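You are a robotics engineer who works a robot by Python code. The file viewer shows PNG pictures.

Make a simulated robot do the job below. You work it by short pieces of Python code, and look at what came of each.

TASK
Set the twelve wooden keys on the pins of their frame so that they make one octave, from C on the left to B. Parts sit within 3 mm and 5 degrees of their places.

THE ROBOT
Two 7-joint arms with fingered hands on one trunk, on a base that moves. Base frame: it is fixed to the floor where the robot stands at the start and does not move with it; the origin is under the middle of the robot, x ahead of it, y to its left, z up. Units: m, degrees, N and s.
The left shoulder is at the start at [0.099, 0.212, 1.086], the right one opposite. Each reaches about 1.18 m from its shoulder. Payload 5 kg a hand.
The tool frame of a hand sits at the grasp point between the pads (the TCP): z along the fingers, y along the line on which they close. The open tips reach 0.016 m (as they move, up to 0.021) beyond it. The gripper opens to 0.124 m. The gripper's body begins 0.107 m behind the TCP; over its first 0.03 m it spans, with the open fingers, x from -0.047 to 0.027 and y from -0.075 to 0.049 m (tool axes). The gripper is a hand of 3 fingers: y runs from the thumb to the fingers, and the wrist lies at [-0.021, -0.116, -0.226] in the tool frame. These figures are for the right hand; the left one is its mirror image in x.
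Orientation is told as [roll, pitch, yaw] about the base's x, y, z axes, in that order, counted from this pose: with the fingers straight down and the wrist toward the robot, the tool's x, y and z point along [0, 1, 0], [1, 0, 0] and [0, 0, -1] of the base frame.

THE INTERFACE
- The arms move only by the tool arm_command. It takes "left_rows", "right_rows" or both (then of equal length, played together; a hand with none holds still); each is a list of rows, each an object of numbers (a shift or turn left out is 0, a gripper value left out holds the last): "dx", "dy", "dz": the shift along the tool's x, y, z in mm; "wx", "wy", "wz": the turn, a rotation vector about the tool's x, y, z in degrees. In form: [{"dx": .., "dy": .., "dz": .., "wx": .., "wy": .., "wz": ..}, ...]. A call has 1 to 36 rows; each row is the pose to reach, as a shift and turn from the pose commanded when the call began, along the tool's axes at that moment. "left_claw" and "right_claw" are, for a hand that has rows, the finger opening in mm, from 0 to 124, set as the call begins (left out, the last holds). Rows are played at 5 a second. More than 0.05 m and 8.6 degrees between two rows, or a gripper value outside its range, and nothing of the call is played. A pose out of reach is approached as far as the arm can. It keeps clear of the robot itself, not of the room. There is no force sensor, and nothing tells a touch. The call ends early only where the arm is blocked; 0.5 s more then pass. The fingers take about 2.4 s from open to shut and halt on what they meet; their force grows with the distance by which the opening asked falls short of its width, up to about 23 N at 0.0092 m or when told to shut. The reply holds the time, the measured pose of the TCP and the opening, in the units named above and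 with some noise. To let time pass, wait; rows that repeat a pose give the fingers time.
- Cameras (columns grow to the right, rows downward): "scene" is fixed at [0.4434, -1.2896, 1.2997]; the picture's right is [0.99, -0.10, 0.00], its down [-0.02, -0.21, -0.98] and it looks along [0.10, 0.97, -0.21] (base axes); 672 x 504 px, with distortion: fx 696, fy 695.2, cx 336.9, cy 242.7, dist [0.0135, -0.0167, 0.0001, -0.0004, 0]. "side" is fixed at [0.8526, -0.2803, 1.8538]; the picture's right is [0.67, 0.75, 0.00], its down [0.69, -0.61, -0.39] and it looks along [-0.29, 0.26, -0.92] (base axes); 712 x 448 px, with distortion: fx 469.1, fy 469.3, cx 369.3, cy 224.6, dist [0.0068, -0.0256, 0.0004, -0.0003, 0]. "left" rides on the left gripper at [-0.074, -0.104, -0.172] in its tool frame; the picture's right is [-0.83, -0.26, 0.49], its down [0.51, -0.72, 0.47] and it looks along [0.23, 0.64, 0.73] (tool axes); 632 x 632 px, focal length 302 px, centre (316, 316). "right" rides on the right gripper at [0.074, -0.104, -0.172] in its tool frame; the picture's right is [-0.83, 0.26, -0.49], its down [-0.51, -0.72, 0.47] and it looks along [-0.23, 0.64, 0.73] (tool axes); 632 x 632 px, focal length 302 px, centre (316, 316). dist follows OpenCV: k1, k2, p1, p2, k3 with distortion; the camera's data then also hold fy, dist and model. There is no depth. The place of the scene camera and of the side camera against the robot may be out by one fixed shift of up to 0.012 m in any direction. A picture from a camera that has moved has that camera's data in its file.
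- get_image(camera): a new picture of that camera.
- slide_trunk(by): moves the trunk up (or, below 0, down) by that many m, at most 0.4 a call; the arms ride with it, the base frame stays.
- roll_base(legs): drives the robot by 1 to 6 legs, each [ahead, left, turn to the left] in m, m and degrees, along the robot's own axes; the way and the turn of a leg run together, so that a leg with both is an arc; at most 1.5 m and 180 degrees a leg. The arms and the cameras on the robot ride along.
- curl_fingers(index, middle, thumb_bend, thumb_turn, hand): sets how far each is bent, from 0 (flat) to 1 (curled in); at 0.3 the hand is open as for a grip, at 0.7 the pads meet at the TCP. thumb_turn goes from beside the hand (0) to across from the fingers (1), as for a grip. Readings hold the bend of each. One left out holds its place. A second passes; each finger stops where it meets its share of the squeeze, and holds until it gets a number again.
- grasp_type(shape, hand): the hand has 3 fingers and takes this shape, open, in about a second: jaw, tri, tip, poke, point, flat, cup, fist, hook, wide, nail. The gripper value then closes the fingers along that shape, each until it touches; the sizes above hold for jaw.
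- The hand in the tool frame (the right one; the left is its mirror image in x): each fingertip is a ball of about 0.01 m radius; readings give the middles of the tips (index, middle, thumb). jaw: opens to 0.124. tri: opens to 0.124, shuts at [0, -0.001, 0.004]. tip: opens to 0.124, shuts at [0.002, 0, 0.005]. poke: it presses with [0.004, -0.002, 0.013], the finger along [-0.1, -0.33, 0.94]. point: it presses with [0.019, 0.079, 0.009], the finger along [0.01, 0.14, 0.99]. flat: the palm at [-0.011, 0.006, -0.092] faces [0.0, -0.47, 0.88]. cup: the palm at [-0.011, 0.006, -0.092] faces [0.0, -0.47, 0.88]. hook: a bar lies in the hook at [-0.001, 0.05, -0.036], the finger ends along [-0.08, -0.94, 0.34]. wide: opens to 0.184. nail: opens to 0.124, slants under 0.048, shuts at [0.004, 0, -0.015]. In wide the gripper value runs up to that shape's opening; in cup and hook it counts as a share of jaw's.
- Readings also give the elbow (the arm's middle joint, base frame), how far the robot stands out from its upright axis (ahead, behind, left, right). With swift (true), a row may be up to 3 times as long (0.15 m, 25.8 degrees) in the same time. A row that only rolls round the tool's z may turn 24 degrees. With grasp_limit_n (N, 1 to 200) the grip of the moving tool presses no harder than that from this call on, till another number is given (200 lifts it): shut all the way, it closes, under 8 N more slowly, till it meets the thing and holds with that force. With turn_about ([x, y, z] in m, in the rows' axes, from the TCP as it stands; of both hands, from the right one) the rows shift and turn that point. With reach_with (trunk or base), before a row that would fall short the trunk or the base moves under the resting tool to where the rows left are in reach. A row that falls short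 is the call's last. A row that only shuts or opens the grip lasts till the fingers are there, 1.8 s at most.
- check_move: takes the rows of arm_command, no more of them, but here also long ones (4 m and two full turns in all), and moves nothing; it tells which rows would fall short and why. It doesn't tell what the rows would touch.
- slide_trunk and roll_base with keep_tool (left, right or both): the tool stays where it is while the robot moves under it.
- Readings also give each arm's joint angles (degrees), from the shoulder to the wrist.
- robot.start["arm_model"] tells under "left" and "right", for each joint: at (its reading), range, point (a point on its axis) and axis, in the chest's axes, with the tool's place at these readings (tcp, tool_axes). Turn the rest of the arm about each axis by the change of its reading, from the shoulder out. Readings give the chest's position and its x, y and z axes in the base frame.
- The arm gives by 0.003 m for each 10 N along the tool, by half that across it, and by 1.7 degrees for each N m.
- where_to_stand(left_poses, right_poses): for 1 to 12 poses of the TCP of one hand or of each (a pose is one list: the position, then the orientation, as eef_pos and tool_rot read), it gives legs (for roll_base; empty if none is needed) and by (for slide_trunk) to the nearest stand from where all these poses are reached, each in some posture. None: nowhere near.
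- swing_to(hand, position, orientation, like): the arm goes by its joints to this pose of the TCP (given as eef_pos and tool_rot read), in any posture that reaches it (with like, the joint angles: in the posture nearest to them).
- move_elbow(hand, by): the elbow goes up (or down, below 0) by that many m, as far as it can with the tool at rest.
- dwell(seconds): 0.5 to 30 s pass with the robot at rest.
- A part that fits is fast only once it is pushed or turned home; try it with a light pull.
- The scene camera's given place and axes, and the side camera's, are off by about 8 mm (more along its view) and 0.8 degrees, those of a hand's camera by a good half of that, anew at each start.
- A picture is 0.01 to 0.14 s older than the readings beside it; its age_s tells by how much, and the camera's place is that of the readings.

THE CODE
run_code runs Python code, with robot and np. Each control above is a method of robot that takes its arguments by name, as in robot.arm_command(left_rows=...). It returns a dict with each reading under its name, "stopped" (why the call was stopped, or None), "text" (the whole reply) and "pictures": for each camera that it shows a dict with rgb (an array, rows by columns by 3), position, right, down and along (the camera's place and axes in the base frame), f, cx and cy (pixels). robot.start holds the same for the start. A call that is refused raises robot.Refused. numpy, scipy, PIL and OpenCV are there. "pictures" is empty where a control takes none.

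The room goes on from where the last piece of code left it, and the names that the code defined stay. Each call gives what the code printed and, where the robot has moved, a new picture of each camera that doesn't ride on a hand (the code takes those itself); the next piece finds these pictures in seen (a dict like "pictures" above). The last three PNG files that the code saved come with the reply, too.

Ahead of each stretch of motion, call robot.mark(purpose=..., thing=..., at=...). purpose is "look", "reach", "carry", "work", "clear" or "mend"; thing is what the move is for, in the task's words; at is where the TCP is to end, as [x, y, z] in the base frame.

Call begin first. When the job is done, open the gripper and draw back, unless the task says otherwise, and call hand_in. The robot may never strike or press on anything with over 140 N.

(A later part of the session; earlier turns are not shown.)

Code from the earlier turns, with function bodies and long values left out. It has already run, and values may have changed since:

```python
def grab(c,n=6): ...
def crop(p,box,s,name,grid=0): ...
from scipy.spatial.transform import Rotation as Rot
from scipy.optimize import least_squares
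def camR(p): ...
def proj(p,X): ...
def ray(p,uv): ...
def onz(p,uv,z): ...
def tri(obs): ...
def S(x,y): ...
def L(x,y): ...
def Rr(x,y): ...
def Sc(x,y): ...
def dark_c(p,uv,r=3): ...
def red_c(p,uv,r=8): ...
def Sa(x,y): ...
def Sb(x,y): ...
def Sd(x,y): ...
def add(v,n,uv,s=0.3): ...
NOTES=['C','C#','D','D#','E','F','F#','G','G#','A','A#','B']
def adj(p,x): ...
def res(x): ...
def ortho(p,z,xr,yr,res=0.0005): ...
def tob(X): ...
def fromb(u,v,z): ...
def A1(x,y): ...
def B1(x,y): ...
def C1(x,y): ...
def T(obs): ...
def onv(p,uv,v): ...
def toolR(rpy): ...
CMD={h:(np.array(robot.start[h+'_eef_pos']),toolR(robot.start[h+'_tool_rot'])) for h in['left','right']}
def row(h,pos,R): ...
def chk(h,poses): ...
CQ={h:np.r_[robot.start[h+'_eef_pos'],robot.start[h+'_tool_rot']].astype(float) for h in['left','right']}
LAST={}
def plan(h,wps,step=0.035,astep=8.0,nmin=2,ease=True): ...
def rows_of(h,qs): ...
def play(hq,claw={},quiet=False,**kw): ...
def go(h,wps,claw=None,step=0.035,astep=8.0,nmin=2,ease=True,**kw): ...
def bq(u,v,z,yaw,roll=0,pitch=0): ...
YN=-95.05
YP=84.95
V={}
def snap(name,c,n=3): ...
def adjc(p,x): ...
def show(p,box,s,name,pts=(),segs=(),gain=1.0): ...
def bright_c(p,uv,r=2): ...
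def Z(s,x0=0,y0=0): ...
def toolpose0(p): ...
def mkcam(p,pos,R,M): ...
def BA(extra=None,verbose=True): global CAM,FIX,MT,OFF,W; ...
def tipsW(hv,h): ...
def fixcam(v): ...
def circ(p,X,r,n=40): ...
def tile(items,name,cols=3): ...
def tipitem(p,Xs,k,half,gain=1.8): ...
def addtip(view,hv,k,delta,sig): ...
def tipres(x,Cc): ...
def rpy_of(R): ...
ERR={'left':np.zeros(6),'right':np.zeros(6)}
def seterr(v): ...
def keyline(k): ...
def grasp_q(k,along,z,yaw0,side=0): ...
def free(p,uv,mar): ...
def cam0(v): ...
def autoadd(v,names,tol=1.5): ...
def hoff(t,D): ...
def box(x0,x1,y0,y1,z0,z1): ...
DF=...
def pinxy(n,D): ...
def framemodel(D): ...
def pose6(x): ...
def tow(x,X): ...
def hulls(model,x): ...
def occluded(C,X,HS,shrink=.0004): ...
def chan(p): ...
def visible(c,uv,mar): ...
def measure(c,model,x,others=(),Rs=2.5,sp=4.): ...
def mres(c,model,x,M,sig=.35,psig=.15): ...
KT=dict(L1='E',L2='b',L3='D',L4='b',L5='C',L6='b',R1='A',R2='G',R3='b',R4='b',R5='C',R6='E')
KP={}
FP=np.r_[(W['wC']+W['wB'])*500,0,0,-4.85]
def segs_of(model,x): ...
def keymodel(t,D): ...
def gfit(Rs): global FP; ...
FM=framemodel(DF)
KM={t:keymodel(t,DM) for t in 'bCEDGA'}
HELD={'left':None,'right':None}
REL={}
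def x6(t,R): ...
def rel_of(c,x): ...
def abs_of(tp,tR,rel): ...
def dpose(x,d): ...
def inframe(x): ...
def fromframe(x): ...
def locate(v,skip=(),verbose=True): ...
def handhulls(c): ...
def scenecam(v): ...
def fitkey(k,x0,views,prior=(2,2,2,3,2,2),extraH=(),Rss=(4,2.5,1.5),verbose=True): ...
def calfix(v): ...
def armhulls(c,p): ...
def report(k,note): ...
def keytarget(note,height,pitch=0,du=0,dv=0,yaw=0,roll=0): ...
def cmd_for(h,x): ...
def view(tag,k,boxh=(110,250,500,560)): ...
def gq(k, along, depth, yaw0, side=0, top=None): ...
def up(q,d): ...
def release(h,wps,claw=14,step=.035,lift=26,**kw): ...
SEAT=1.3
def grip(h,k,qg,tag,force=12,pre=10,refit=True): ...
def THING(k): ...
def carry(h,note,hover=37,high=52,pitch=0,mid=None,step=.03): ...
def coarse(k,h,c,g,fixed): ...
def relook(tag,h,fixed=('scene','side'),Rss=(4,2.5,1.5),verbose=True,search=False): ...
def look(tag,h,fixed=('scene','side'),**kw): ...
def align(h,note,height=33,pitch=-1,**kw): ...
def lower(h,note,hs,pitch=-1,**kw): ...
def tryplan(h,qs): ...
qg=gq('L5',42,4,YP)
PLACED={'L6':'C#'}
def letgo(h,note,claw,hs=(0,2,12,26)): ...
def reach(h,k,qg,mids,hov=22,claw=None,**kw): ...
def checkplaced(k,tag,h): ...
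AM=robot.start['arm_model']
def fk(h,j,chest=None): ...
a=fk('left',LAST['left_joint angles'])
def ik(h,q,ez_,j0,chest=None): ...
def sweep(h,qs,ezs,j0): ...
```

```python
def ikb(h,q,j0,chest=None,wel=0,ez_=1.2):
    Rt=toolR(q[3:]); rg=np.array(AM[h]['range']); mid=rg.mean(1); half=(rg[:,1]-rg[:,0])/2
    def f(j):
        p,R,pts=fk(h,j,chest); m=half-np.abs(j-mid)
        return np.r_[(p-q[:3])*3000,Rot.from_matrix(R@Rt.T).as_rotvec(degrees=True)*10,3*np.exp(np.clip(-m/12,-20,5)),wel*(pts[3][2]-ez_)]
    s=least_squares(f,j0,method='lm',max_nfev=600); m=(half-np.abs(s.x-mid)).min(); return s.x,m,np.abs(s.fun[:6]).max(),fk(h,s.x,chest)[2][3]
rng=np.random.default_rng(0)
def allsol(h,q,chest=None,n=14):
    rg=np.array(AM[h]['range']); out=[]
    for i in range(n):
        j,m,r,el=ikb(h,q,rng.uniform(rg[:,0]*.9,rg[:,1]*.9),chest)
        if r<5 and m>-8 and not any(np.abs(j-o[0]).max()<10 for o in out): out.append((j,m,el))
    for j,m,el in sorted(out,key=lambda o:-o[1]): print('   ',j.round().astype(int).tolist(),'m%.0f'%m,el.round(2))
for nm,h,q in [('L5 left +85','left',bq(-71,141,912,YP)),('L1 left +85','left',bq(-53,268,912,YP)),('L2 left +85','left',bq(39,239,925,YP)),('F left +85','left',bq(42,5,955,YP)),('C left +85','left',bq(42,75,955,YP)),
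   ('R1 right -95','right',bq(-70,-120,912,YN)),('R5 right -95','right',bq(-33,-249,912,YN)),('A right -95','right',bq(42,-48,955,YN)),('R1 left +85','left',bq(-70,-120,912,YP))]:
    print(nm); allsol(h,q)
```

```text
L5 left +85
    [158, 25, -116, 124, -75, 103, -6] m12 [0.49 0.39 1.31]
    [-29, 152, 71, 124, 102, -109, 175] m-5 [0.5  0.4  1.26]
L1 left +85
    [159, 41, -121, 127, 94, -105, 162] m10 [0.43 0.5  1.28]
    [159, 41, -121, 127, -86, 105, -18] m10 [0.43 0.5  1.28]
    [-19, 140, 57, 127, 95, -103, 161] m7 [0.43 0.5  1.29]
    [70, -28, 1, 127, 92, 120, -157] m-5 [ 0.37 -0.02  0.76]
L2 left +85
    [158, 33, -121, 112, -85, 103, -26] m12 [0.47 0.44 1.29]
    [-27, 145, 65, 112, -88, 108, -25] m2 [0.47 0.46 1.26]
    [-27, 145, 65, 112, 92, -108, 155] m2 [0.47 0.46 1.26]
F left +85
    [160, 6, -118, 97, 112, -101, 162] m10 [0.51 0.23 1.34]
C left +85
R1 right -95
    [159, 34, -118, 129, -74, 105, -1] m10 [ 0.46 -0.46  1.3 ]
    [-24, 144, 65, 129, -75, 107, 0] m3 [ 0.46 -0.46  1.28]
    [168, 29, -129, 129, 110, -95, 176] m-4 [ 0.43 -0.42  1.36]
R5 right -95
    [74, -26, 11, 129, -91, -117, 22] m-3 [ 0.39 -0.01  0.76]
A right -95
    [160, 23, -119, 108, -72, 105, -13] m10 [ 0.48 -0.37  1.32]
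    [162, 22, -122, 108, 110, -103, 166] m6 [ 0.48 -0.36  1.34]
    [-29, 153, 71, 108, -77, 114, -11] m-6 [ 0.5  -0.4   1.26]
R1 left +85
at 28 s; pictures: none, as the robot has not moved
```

```python
def seq(pick,y0,place,y1,z0=912,z1=955):
    a=bq(*pick,990,y0); b=bq(*place,990,y1)
    return [a,bq(*pick,z0,y0),a]+[a+(b-a)*t for t in(.25,.5,.75,1)]+[bq(*place,z1,y1)]
for nm,s in dict(F=seq((-71,141),YN,(42,5),YP),C=seq((-33,-249),YN,(42,75),YP),A=seq((-70,-120),YN,(42,-48),YP),B=seq((-40,-275),YN,(42,-75),YP),E=seq((-53,268),YN,(42,18),YP),
   E2=seq((-53,268),YP,(42,18),YN),L2=seq((39,239),YP,(-38,33),YN,925)).items():
    print(nm,robot.check_move(left_rows=rows_of('left',s))['text'].split('\n')[0])
j=np.array([160,6,-118,97,112,-101,162.])
for v in(75,5,-48,-75):
    for z in(950,990):
        j2,m,r,el=ikb('left',bq(42,v,z,YP),j); print(v,z,j2.round(),round(m,1),round(r,2),el.round(2))
```

```text
F left hand would fall short: row 7, 8 (row 7: joint 6, 7 at its end (1 is at the shoulder); short by 0.005 m and 29.0 degrees; another posture of the arm reaches the last pose; with reach_with the robot looks for a place from which the rows are in reach)
C left hand would fall short: row 7, 8 (row 7: joint 6, 7 at its end (1 is at the shoulder); short by 0.009 m and 32.0 degrees; another posture of the arm reaches the last pose; with reach_with the robot looks for a place from which the rows are in reach)
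A left hand would fall short: row 7, 8 (row 7: joint 6, 7 at its end (1 is at the shoulder); short by 0.005 m and 28.0 degrees; another posture of the arm reaches the last pose; with reach_with the robot looks for a place from which the rows are in reach)
B left hand would fall short: row 7, 8 (row 7: joint 6, 7 at its end (1 is at the shoulder); short by 0.006 m and 27.0 degrees; another posture of the arm reaches the last pose; with reach_with the robot looks for a place from which the rows are in reach)
E left hand would fall short: row 7, 8 (row 7: joint 6, 7 at its end (1 is at the shoulder); short by 0.007 m and 30.0 degrees; another posture of the arm reaches the last pose; with reach_with the robot looks for a place from which the rows are in reach)
E2 left hand would fall short: row 1, 2, 3, 4 (row 1: joint 6, 7 at its end (1 is at the shoulder); short by 0.047 m and 30.0 degrees; another posture of the arm reaches the last pose; with reach_with the robot looks for a place from which the rows are in reach)
L2 left hand would fall short: row 1, 2, 3, 4 (row 1: joint 6, 7 at its end (1 is at the shoulder); short by 0.056 m and 38.0 degrees; another posture of the arm reaches the last pose; with reach_with the robot looks for a place from which the rows are in reach)
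75 950 [ 160.   14. -118.  103.  108. -102.  161.] 10.5 0.01 [0.5  0.29 1.33]
75 990 [ 162.   15. -116.  102.  109. -105.  159.] 8.5 0.01 [0.49 0.3  1.35]
5 950 [ 160.    5. -118.   98.  112. -101.  162.] 9.5 0.01 [0.51 0.23 1.34]
5 990 [ 162.    6. -115.   96.  113. -104.  161.] 8.4 0.01 [0.5  0.23 1.35]
-48 950 [ 160.   -1. -118.   92.  115. -101.  163.] 9.2 0.01 [0.51 0.17 1.34]
-48 990 [ 162.    0. -115.   91.  116. -104.  161.] 8.3 0.01 [0.5  0.18 1.35]
-75 950 [ 160.   -4. -118.   90.  117. -101.  163.] 9.3 0.01 [0.5  0.15 1.34]
-75 990 [ 162.   -3. -115.   88.  117. -104.  161.] 8.3 0.01 [0.5  0.16 1.35]
at 28 s; pictures: scene, side
```

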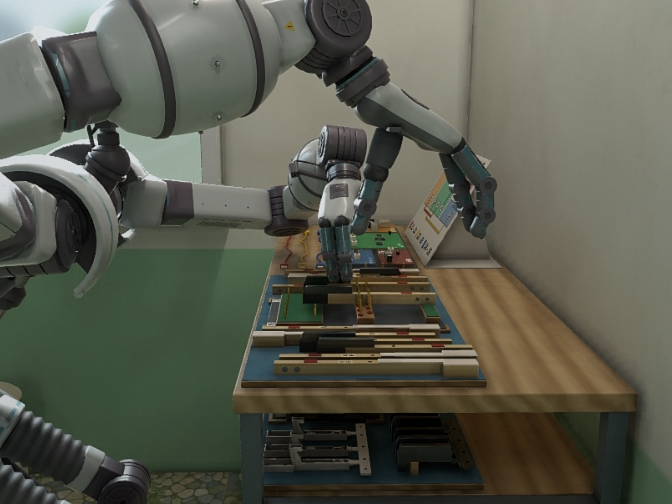

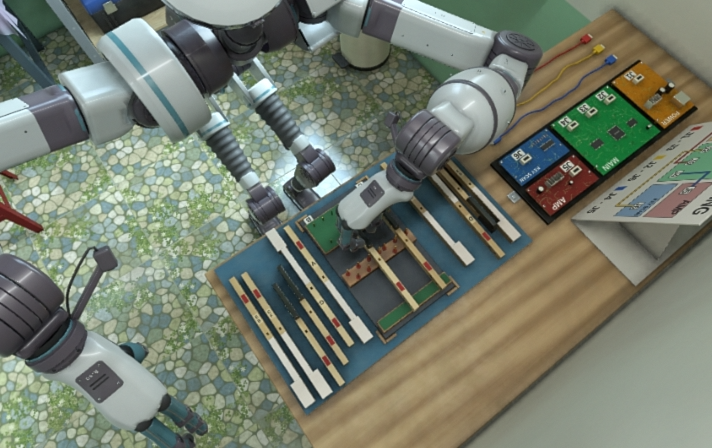

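```python
qg=gq('L5',42,4,YN)
robot.mark(purpose='reach',thing=THING('L5'),at=qg[:3].tolist())
r=robot.move_elbow(hand='left',by=0.29); LAST.update(r); print(r['stopped'],r['time_s'],r['left_joint angles'],r['left_elbow'],r['left_eef_pos'],r['left_tool_rot'],CQ['left'])
for nm,s in dict(F=seq((-71,141),YN,(42,5),YP),C=seq((-33,-249),YN,(42,75),YP),A=seq((-70,-120),YN,(42,-48),YP),B=seq((-40,-275),YN,(42,-75),YP),
   E2=seq((-53,268),YP,(42,18),YN),L2=seq((39,239),YP,(-38,33),YN,925)).items():
    print(nm,robot.check_move(left_rows=rows_of('left',s))['text'].split('\n')[0])
```

```text
None 31.1 [159.2, 36.4, -114.3, 117.7, 132.0, -38.8, -38.0] [0.4461, 0.4686, 1.2965] [0.5856, -0.0583, 0.978] [4.7, -2.9, -97.9] [  0.5829  -0.0574   0.9777   4.7602  -3.0233 -97.9532]
F left hand would fall short: row 7, 8 (row 7: joint 6, 7 at its end (1 is at the shoulder); short by 0.005 m and 29.0 degrees; another posture of the arm reaches the last pose; with reach_with the robot looks for a place from which the rows are in reach)
C left hand would fall short: row 7, 8 (row 7: joint 6, 7 at its end (1 is at the shoulder); short by 0.009 m and 32.0 degrees; another posture of the arm reaches the last pose; with reach_with the robot looks for a place from which the rows are in reach)
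A left hand would fall short: row 7, 8 (row 7: joint 6, 7 at its end (1 is at the shoulder); short by 0.005 m and 28.0 degrees; another posture of the arm reaches the last pose; with reach_with the robot looks for a place from which the rows are in reach)
B left hand would fall short: row 7, 8 (row 7: joint 6, 7 at its end (1 is at the shoulder); short by 0.006 m and 27.0 degrees; another posture of the arm reaches the last pose; with reach_with the robot looks for a place from which the rows are in reach)
E2 left hand would fall short: row 1, 2, 3, 4 (row 1: joint 6, 7 at its end (1 is at the shoulder); short by 0.047 m and 30.0 degrees; another posture of the arm reaches the last pose; with reach_with the robot looks for a place from which the rows are in reach)
L2 left hand would fall short: row 1, 2, 3, 4 (row 1: joint 6, 7 at its end (1 is at the shoulder); short by 0.056 m and 38.0 degrees; another posture of the arm reaches the last pose; with reach_with the robot looks for a place from which the rows are in reach)
at 31 s; pictures: scene, side
```

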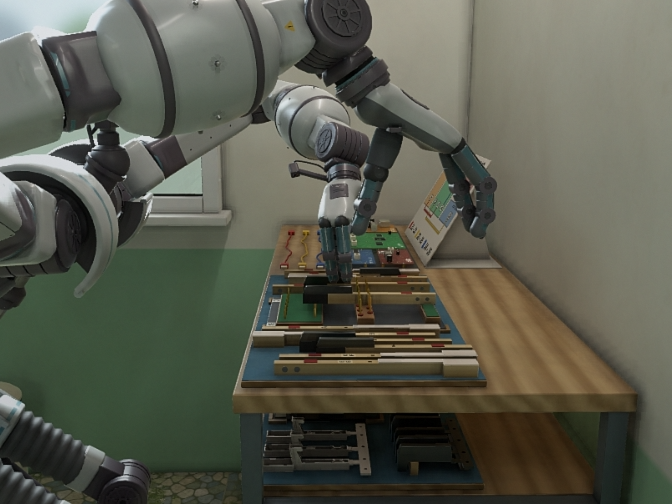

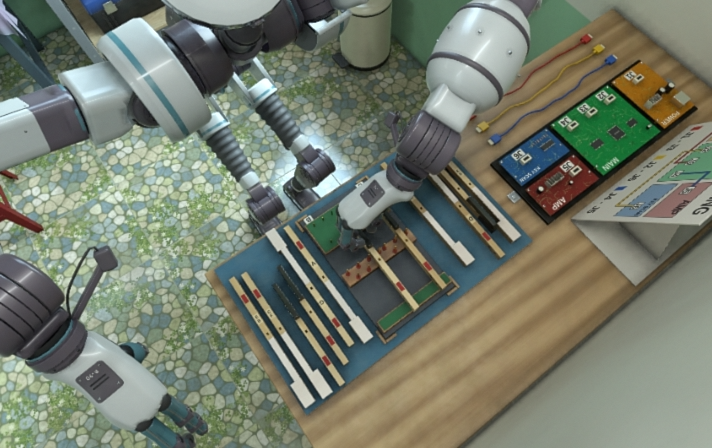

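```python
def ck(qs,h='left'): return robot.check_move(**{h+'_rows':rows_of(h,qs)})['text'].split('\n')[0].replace('; with reach_with the robot looks for a place from which the rows are in reach','')
print(r['text'])
for u,v,z in[(42,5,990),(42,5,955),(42,75,955),(-53,268,950),(100,5,990)]:
    print(u,v,z,'2 rows',ck([bq(u,v,z,-5),bq(u,v,z,YP)]))
    print('   fine',ck(plan('left',[bq(u,v,z,YP)])))
    print('   yaw list',ck([bq(u,v,z,y) for y in np.arange(-85,90,10)]))
```

```text
time_s: 31.1
left_eef_pos: [0.5856, -0.0583, 0.978]
left_tool_rot: [4.7, -2.9, -97.9]
left_gripper_width: 0.0168
left_shape: jaw
left_bend: [0.66, 0.65, 0.64, 1.0]
left_fingertips: [[-0.0091, 0.0171, 0.0048], [0.0156, 0.0185, 0.0049], [0.0008, -0.0186, 0.0026]]
left_joint angles: [159.2, 36.4, -114.3, 117.7, 132.0, -38.8, -38.0]
left_elbow: [0.4461, 0.4686, 1.2965]
right_eef_pos: [0.6355, -0.4713, 1.1448]
right_tool_rot: [0.0, -0.1, 0.1]
right_gripper_width: 0.1238
right_shape: jaw
right_bend: [0.3, 0.3, 0.3, 0.97]
right_fingertips: [[0.0094, 0.0715, 0.0036], [-0.0171, 0.0718, 0.0054], [-0.0003, -0.0713, 0.0011]]
right_joint angles: [39.2, 109.3, 19.6, 111.1, 99.8, -69.8, 28.2]
right_elbow: [0.1244, -0.6612, 1.2608]
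trunk travel left (down, up): [-0.275, 0.288]
robot x, y, heading: [0.0002, 0.0012, 0.1]
stands out: [0.73, 0.297, 0.558, 0.749]
chest position: [0.0835, 0.0003, 1.0989]
chest axes: [[0.8072, -0.0001, -0.5902], [-0.0001, 1.0, -0.0002], [0.5902, 0.0002, 0.8072]]
42 5 990 2 rows left hand would fall short: row 2 (row 2: joint 6, 7 at its end (1 is at the shoulder); short by 0.001 m and 29.0 degrees; another posture of the arm reaches the last pose)
   fine left hand would fall short: row 24, 25 (row 24: joint 6, 7 at its end (1 is at the shoulder); short by 0.003 m and 31.0 degrees; another posture of the arm reaches the last pose)
   yaw list left hand would fall short: row 18 (row 18: joint 6, 7 at its end (1 is at the shoulder); short by 0.002 m and 29.0 degrees; another posture of the arm reaches the last pose)
42 5 955 2 rows left hand would fall short: row 2 (row 2: joint 6, 7 at its end (1 is at the shoulder); short by 0.002 m and 26.0 degrees; another posture of the arm reaches the last pose)
   fine left hand would fall short: row 24, 25 (row 24: joint 6, 7 at its end (1 is at the shoulder); short by 0.001 m and 29.0 degrees; another posture of the arm reaches the last pose)
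   yaw list left hand would fall short: row 18 (row 18: joint 6, 7 at its end (1 is at the shoulder); short by 0.003 m and 26.0 degrees; another posture of the arm reaches the last pose)
42 75 955 2 rows left hand would fall short: row 2 (row 2: joint 6, 7 at its end (1 is at the shoulder); short by 0.001 m and 29.0 degrees; another posture of the arm reaches the last pose)
   fine left hand would fall short: row 24, 25 (row 24: joint 6, 7 at its end (1 is at the shoulder); short by 0.001 m and 32.0 degrees; another posture of the arm reaches the last pose)
   yaw list left hand would fall short: row 18 (row 18: joint 6, 7 at its end (1 is at the shoulder); short by 0.001 m and 30.0 degrees; another posture of the arm reaches the last pose)
-53 268 950 2 rows left hand would fall short: row 2 (row 2: joint 6, 7 at its end (1 is at the shoulder); short by 0.001 m and 33.0 degrees; another posture of the arm reaches the last pose)
   fine left hand would fall short: row 24, 25 (row 24: joint 6, 7 at its end (1 is at the shoulder); short by 0.002 m and 35.0 degrees; another posture of the arm reaches the last pose)
   yaw list left hand would fall short: row 18 (row 18: joint 6, 7 at its end (1 is at the shoulder); short by 0.001 m and 34.0 degrees; another posture of the arm reaches the last pose)
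100 5 990 2 rows left hand would fall short: row 2 (row 2: joint 6, 7 at its end (1 is at the shoulder); short by 0.001 m and 41.0 degrees; another posture of the arm reaches the last pose)
   fine left hand would fall short: row 24, 25 (row 24: joint 6, 7 at its end (1 is at the shoulder); short by 0.003 m and 43.0 degrees; another posture of the arm reaches the last pose)
   yaw list left hand would fall short: row 18 (row 18: joint 6, 7 at its end (1 is at the shoulder); short by 0.002 m and 40.0 degrees; another posture of the arm reaches the last pose)
at 31 s; pictures: scene, side
```

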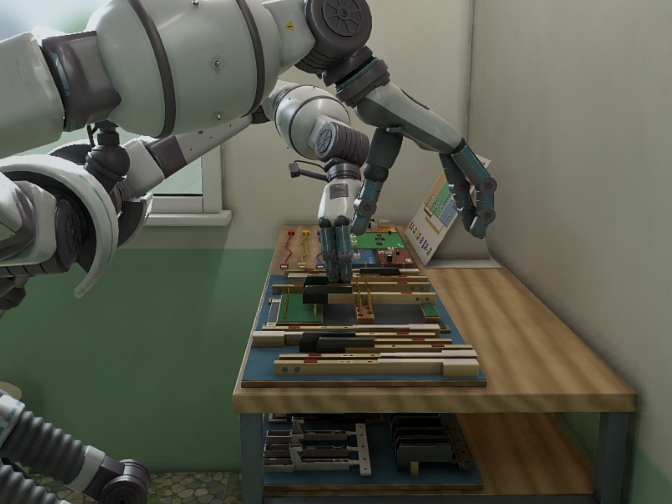

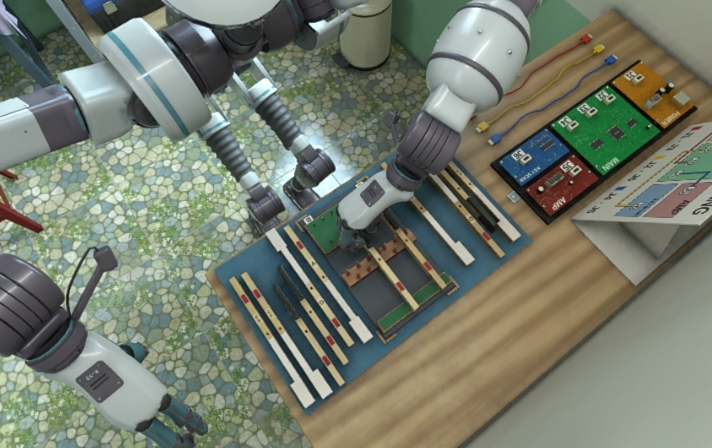

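```python
def rows_of(h,qs):
    CMD[h]=(CQ[h][:3].copy(),toolR(CQ[h][3:])); out=[]
    for q in qs:
        d=row(h,q[:3],toolR(q[3:])); w=np.array([d['wx'],d['wy'],d['wz']]); n=np.linalg.norm(w); want=np.array([0,0,-(q[5]-CQ[h][5])])
        if n>90:
            w2=w-360*w/n
            if np.linalg.norm(w2-want)<np.linalg.norm(w-want): w=w2
        d['wx'],d['wy'],d['wz']=map(float,w); out.append(d)
    return out
for nm,s in dict(F=seq((-71,141),YN,(42,5),YP),C=seq((-33,-249),YN,(42,75),YP),A=seq((-70,-120),YN,(42,-48),YP),B=seq((-40,-275),YN,(42,-75),YP),
   E2=seq((-53,268),YP,(42,18),YN),L2=seq((39,239),YP,(-38,33),YN,925),F2=seq((-71,141),YP,(42,5),YN),A2=seq((-70,-120),YP,(42,-48),YN)).items():
    print(nm,ck(s))
```

```text
F every row is in reach
C every row is in reach
A every row is in reach
B every row is in reach
E2 every row is in reach
L2 every row is in reach
F2 every row is in reach
A2 every row is in reach
at 31 s; pictures: scene, side
```

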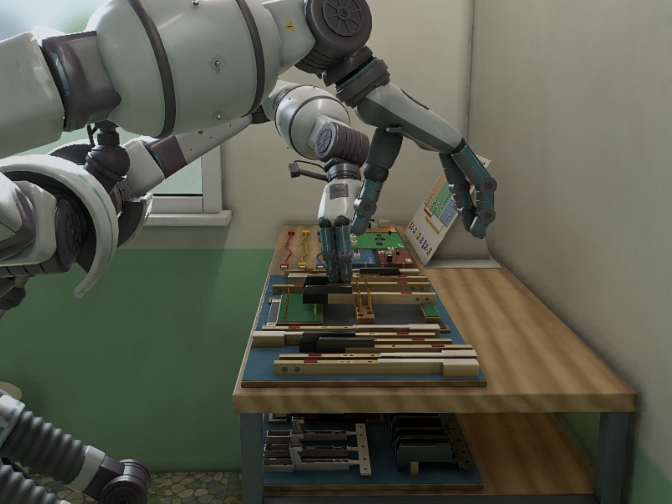

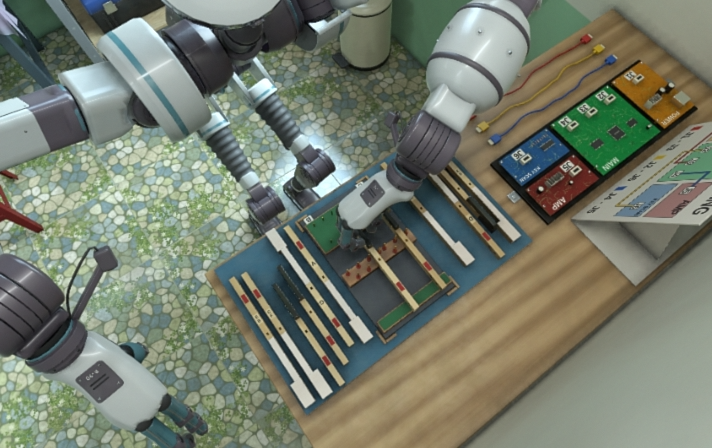

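```python
qg=gq('L5',42,4,YN)
r=reach('left','L5',qg,[bq(-55,85,976,YN)],claw=20)
c=look('l15','left'); checkplaced('L4','l15','left'); view('l15','L5',(60,100,600,632))
```

```text
left t 32.9 rows 7 stopped None err mm [ 0.7 -1.5  1.1] deg [ 0.07 -0.08  0.23] open 0.0209
  tips [[-0.0092, 0.019, 0.0051], [0.0161, 0.0193, 0.0042], [0.0, -0.0211, 0.0018]] joints [147.0, 56.3, -105.0, 123.3, 122.3, -54.6, -37.3] elbow [0.3789, 0.5909, 1.1854]
l15 shift [-0.06  0.64 -0.08 -0.07  0.11  0.04] n 765 nF 61 med 0.17 ERR [ 1.12 -1.39  0.83] [ 0.05 -0.14  0.18]
L4 d [ 0.77 -0.49  0.38  2.45  0.08 -0.56] sd [0.18 0.15 0.14 0.99 0.11 0.13] n [(32, 0), (88, 1), (69, 2)] med 0.26
  F#: hole bottom off [0.75 0.29 1.7 ] front off [0.75 1.25 1.85] rear off [ 0.74 -0.9   1.51] rpy [ 2.45  0.09 -0.56]
at 33 s; pictures: scene, side, a.png, b.png
```

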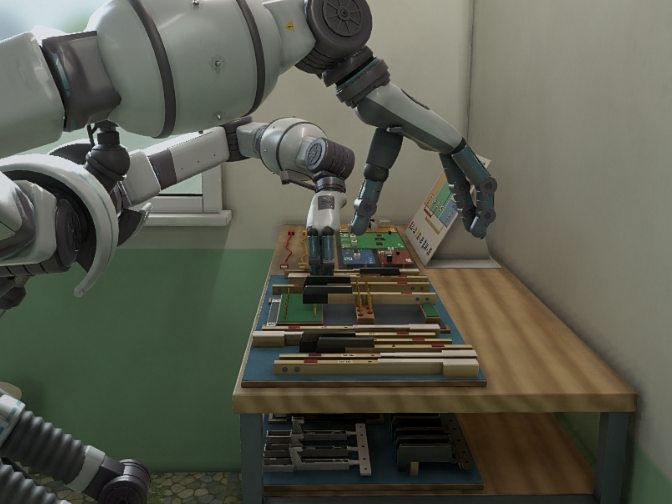

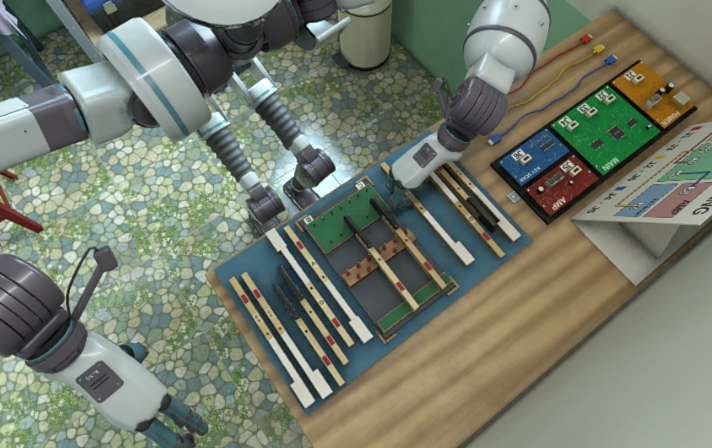

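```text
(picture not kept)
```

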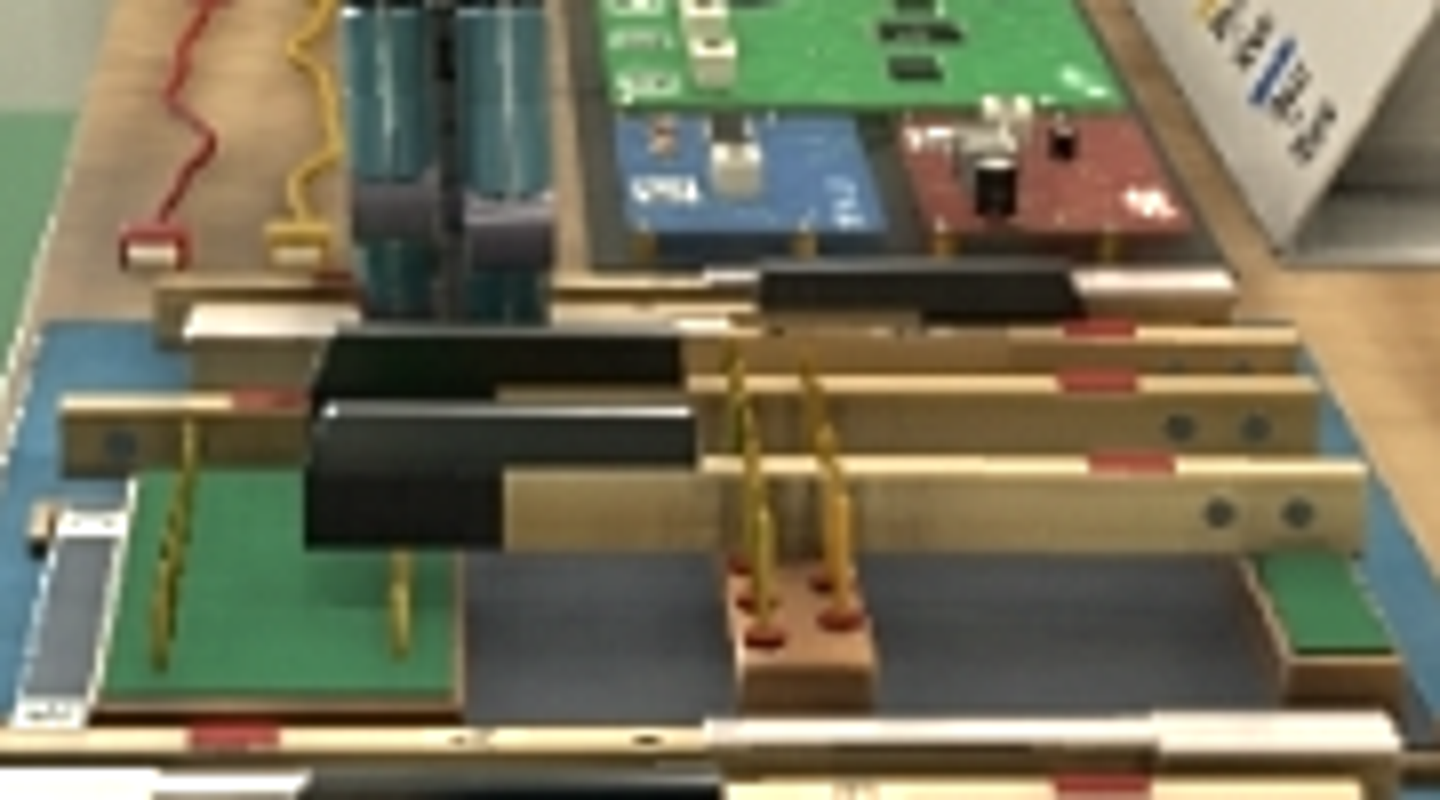

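```python
c=grip('left','L5',qg,'l16',force=15)
show(c,(60,250,520,560),3,'a.png',segs=segs_of(KM['C'],KP['L5']),gain=1.5)
def cmd_for(h,x):
    t,R=pose6(x); tR=R@REL[h][1].T; tp=(t-tR@REL[h][0])/1000; return np.r_[tp,rpy_of(tR)]-ERR[h]
print(CQ['left'],cmd_for('left',keytarget('F',44,0)))
```

```text
left t 33.8 rows 2 stopped None err mm [ 2.1 -1.2  1.4] deg [ 0.15 -0.14  0.31] open 0.0209
left t 34.9 rows 1 stopped None err mm [ 0.4 -0.9  0.4] deg [ 0.15 -0.14  0.21] open 0.0076
  tips [[-0.0079, 0.0124, 0.0053], [0.0159, 0.013, 0.005], [-0.0004, -0.0152, 0.0029]] joints [145.0, 56.6, -105.5, 123.6, 120.4, -53.5, -37.7] elbow [0.3776, 0.5923, 1.1739]
l16 shift [ 0.03  0.65  0.54 -0.06  0.07 -0.  ] n 695 nF 54 med 0.19 ERR [ 0.17 -0.44  1.28] [ 0.09 -0.19  0.21]
L5 d [-0.16 -0.77  0.08 -0.16  0.02 -0.12] sd [0.11 0.12 0.17 0.4  0.08 0.05] n [(176, 1)] med 0.17
  rel [43.19  0.11  0.9 ]
[  0.5642   0.0945   0.9112  -0.0453   0.1428 -95.0051] [ 0.6659 -0.0526  0.9813 -0.0645 -0.0174 85.1624]
at 35 s; pictures: scene, side, a.png
```

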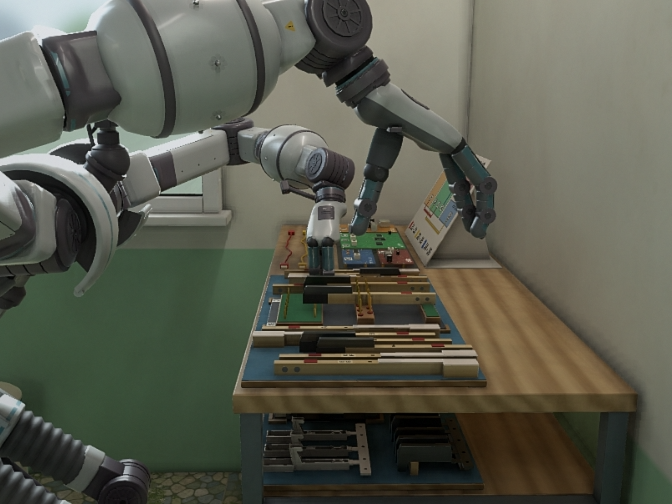

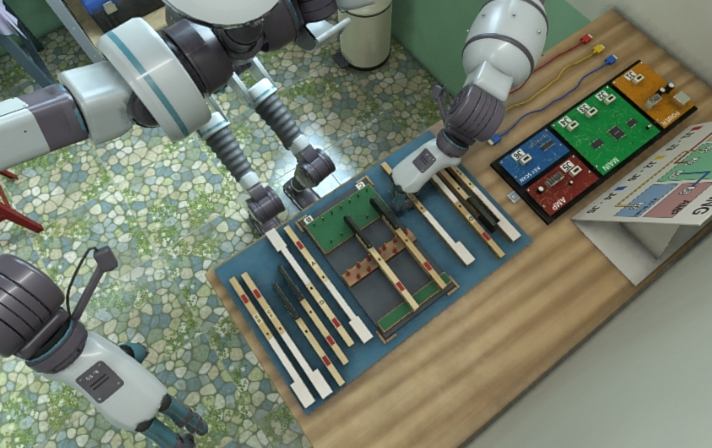

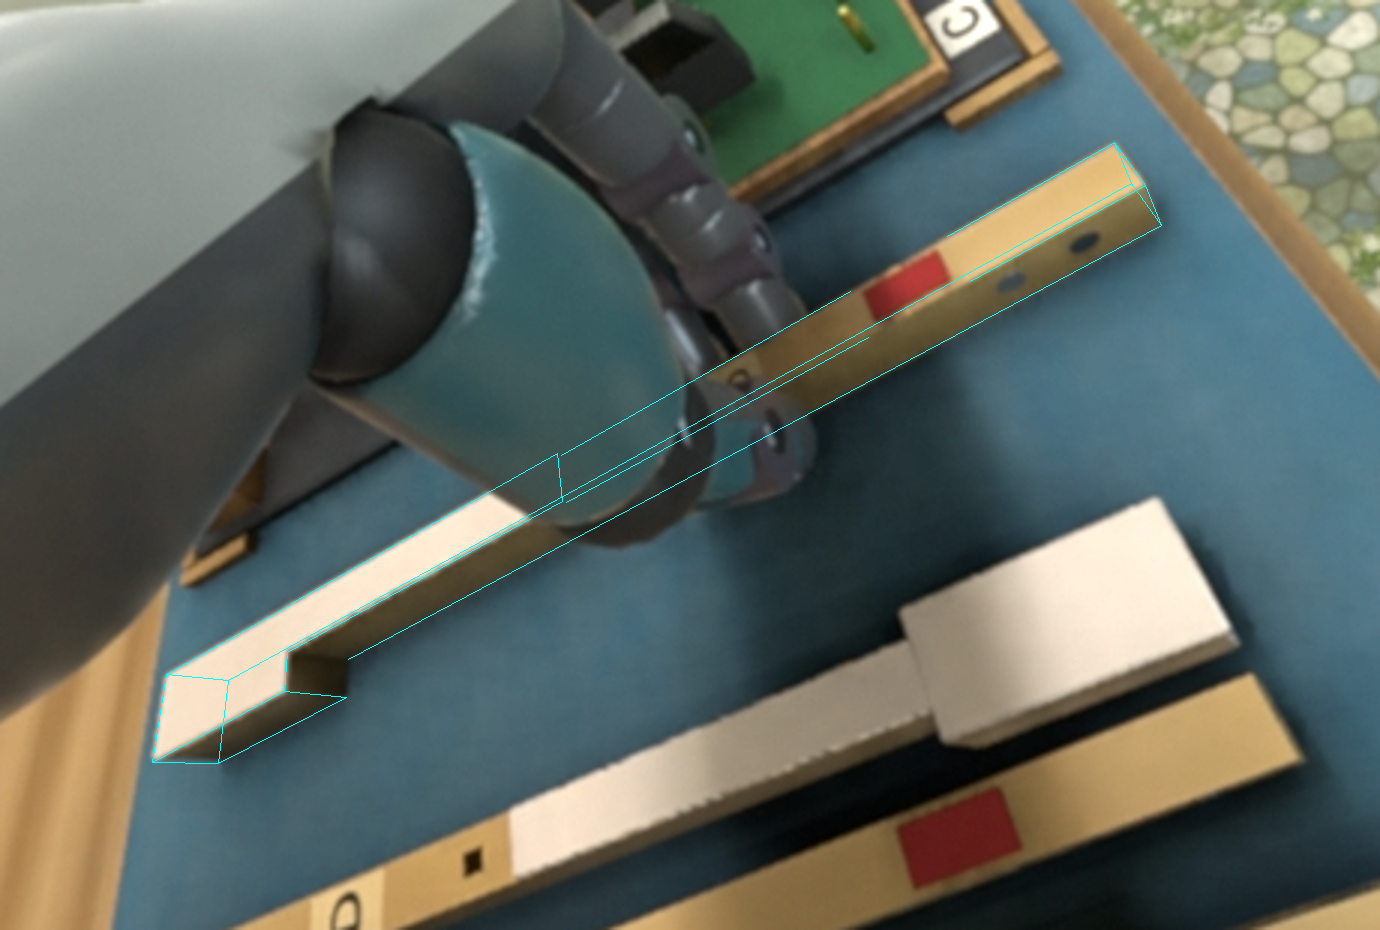

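```python
r=carry('left','F',hover=47,high=64); print(r['left_joint angles'],r['left_elbow'],r['chest position'])
look('l17','left',search=True); report('L5','F'); view('l17','L5',(40,200,560,632))
```

```text
left t 40.9 rows 28 stopped None err mm [2.3 0.8 0.3] deg [ 0.06  0.02 -0.06] open 0.0072
[154.9, 8.8, -108.2, 96.2, 107.6, -110.9, 163.6] [0.5214, 0.2501, 1.3074] [0.0834, -0.0007, 1.0975]
  coarse [[38.7, -3.0, -2.0, 1.5], [38.2, -3.0, -1.5, 1.5]]
l17 shift [-1.12 -0.28  0.18  0.06 -0.    0.05] n 474 nF 90 med 0.29 ERR [ 0.45 -0.6   0.32] [ 0.05 -0.07 -0.09]
L5 d [-0.02 -0.07  0.07  0.42 -0.07 -0.06] sd [0.11 0.12 0.15 0.34 0.08 0.06] n [(176, 1), (92, 0), (18, 1)] med 0.33
  moved in hand [-0.36 -0.68 -1.13 -3.31 -2.04  1.34]  hand-only [-0.05  4.56 62.96 -3.85 -2.    1.1 ]
  key in frame [-0.07  4.5  63.03 -3.43 -2.08  1.05]
  F: hole bottom off [ 0.61 -1.67 44.93] front off [ 0.8  -4.08 40.42] rear off [ 0.49  0.89 50.  ] rpy [-3.43 -2.08  1.05]
at 41 s; pictures: scene, side, a.png, b.png
```

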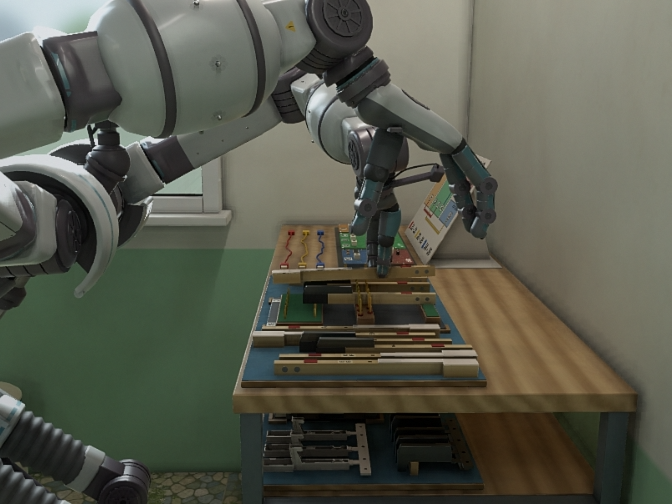

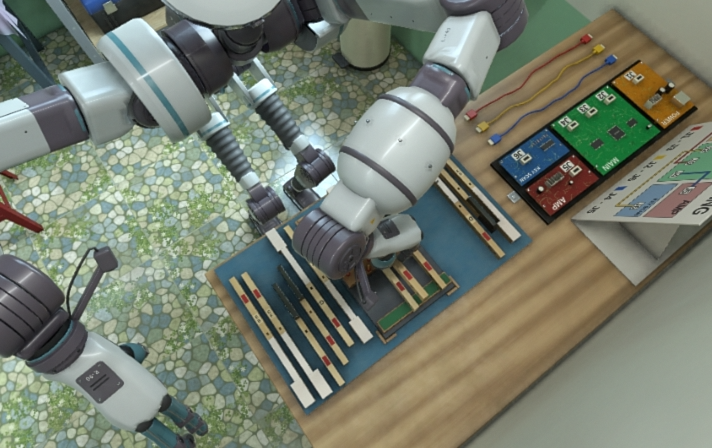

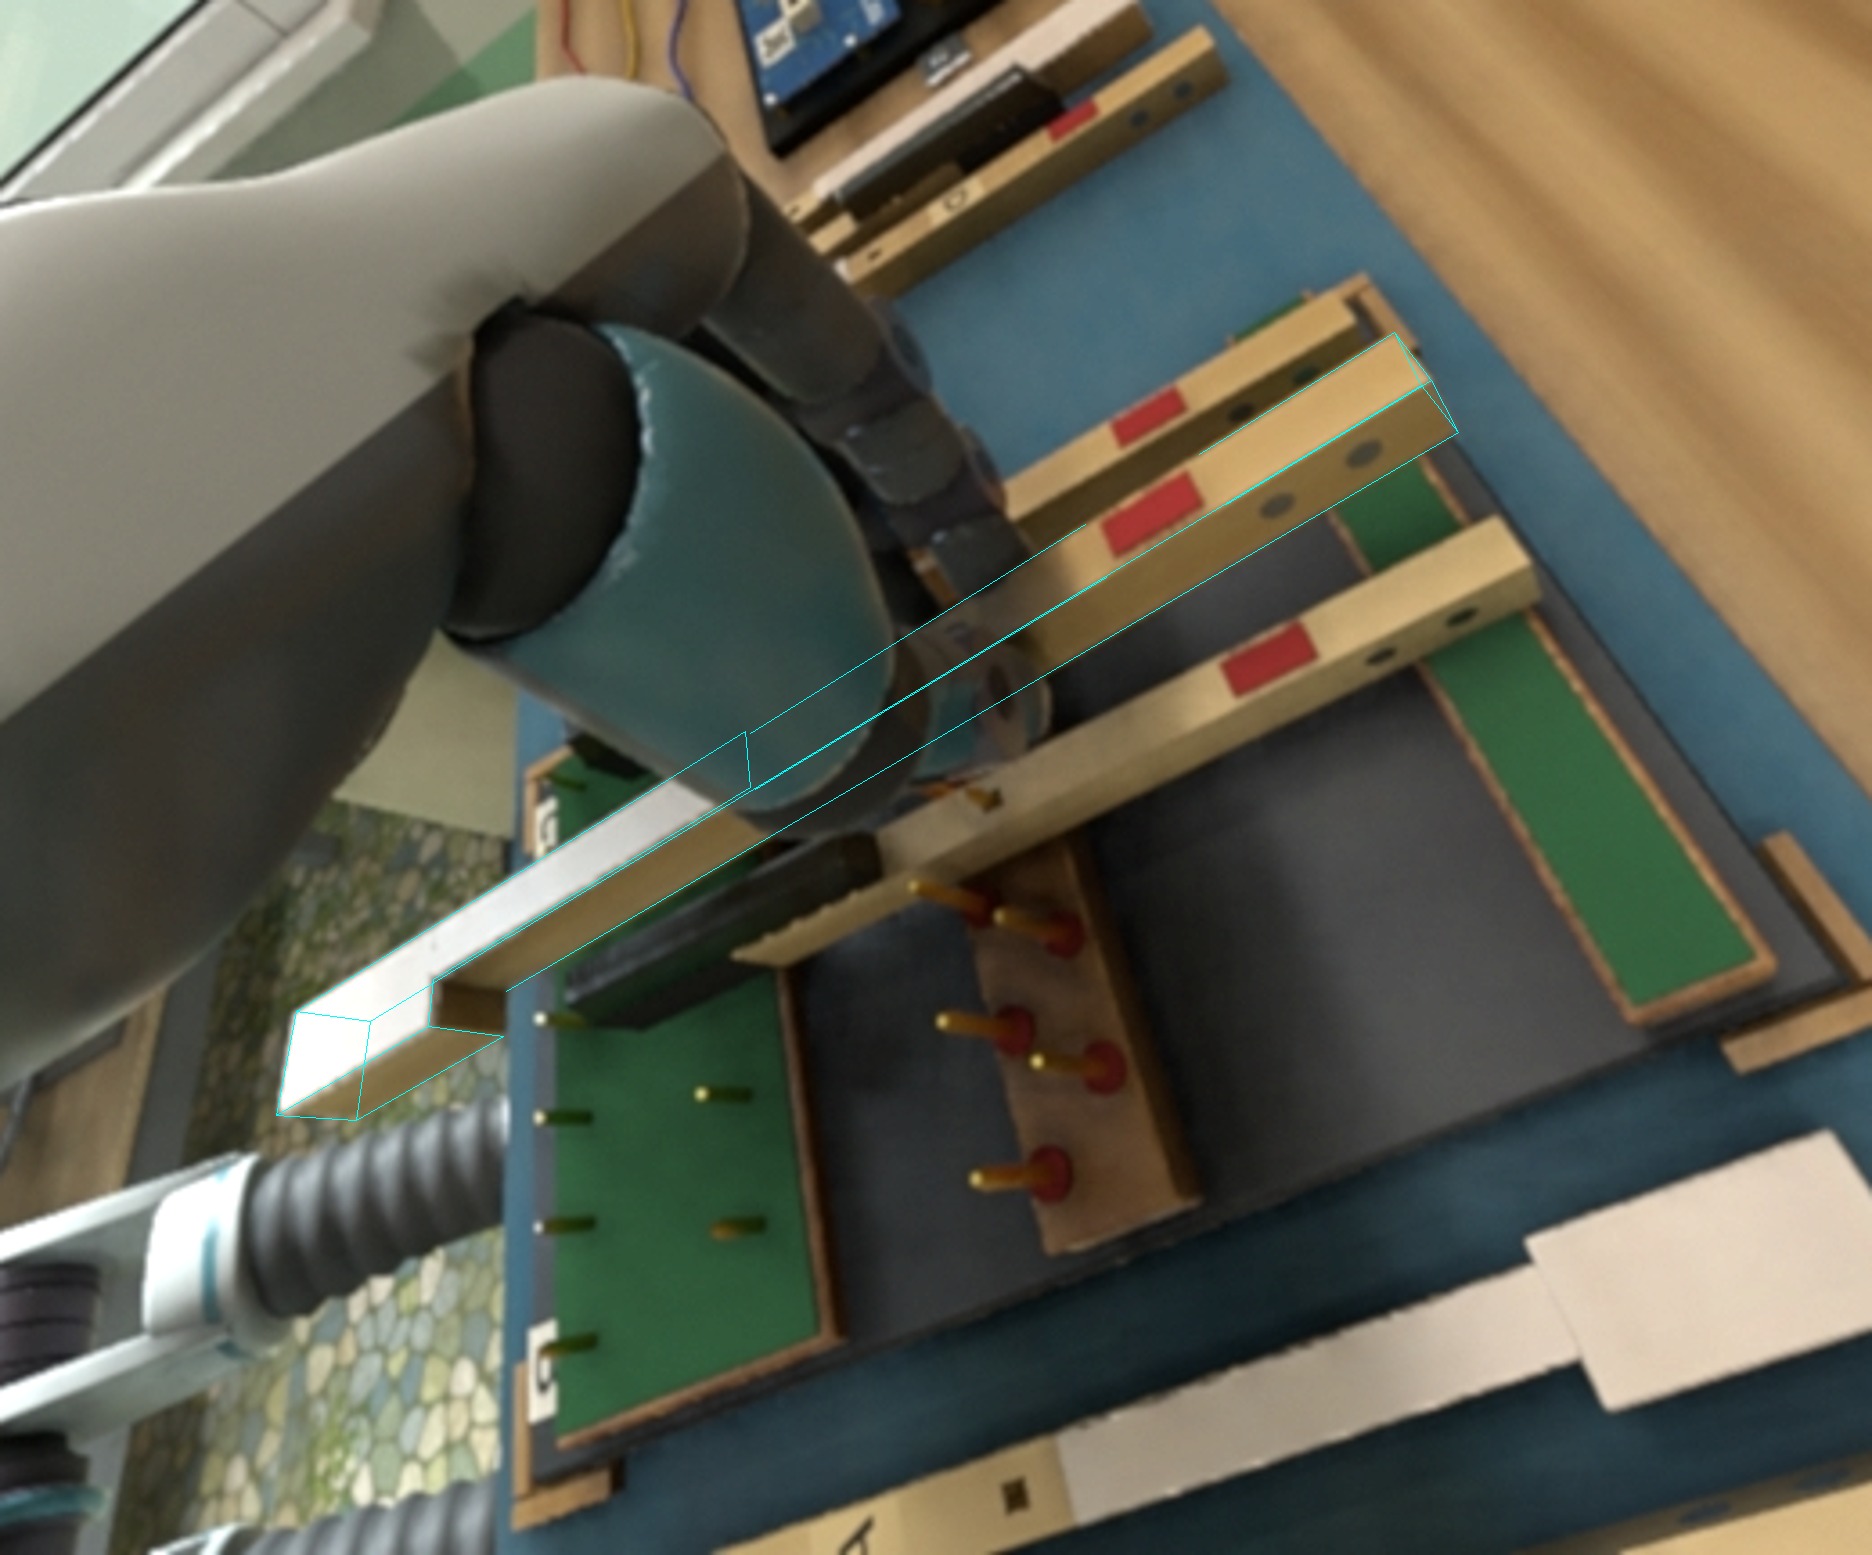

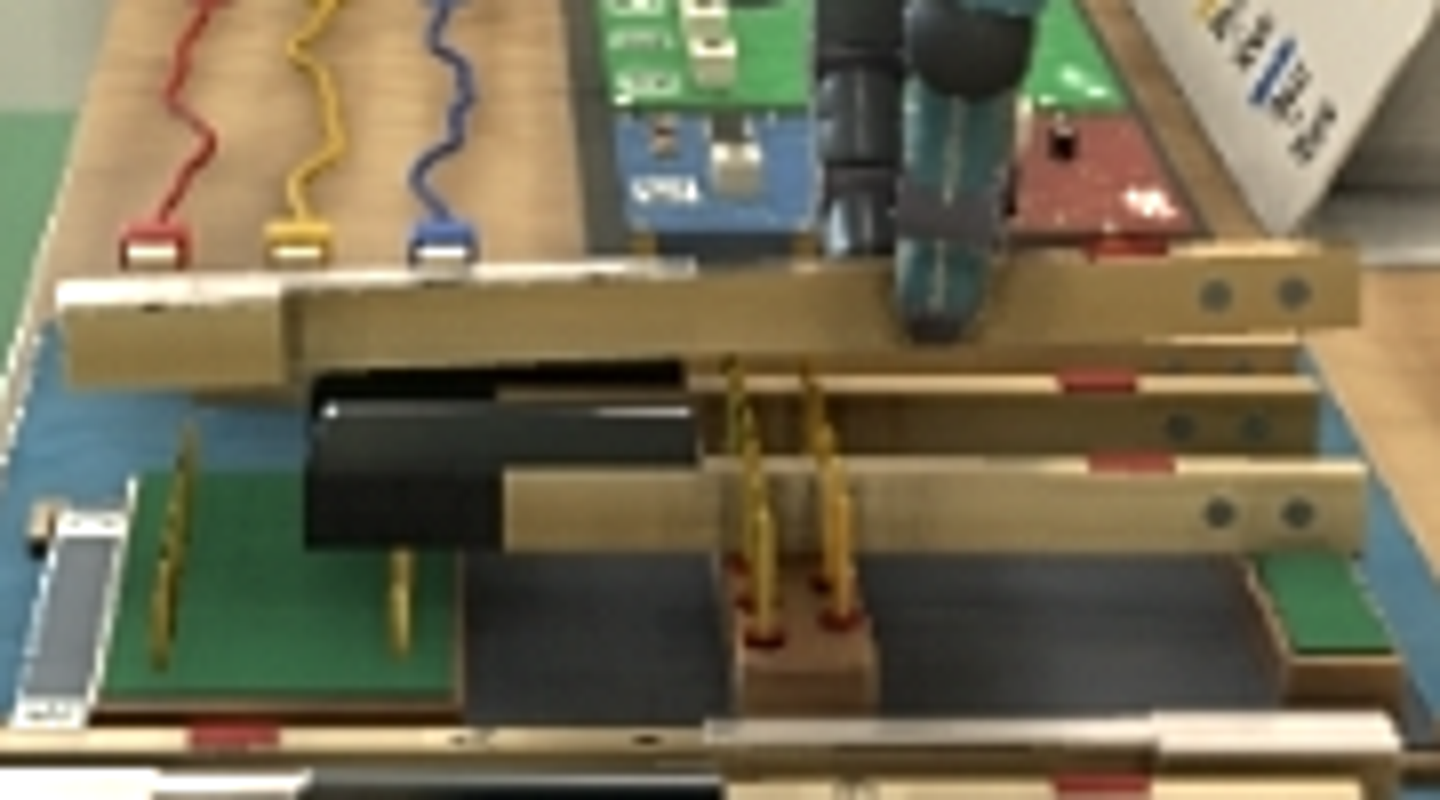

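```python
def pinsegs(top=29.):
    return [tuple(tow(FP,[np.r_[pinxy(n,DF)[0],1],np.r_[pinxy(n,DF)[0],top]])) for n in NOTES]
c=CAM['l17']
show(c,(170,410,400,620),6,'a.png',segs=segs_of(FM,FP)+pinsegs(),pts=[m[2:4] for m in c['MS']['F'][0]],gain=1.6)
show(c,(380,260,570,520),5,'b.png',segs=segs_of(FM,FP)+segs_of(KM['b'],KP['L4']),pts=[m[2:4] for m in c['MS']['F'][0]],gain=1.4)
for k,M in c['MS'].items():
    o=(FM,FP) if k=='F' else (KM[KT[k]],KP[k]); r_=mres(c,*o,M)
    if len(r_): print(k,len(r_),np.median(np.abs(r_)).round(2),end='; ')
c=CAM['l11']; show(c,(260,400,400,570),7,'c.png',segs=pinsegs(),gain=1.5)
```

```text
L1 30 0.36; L2 28 0.12; L3 47 0.68; L4 115 0.82; L6 27 0.4; R1 110 0.47; R2 21 0.86; F 90 0.44;
at 41 s; pictures: a.png, b.png, c.png
```

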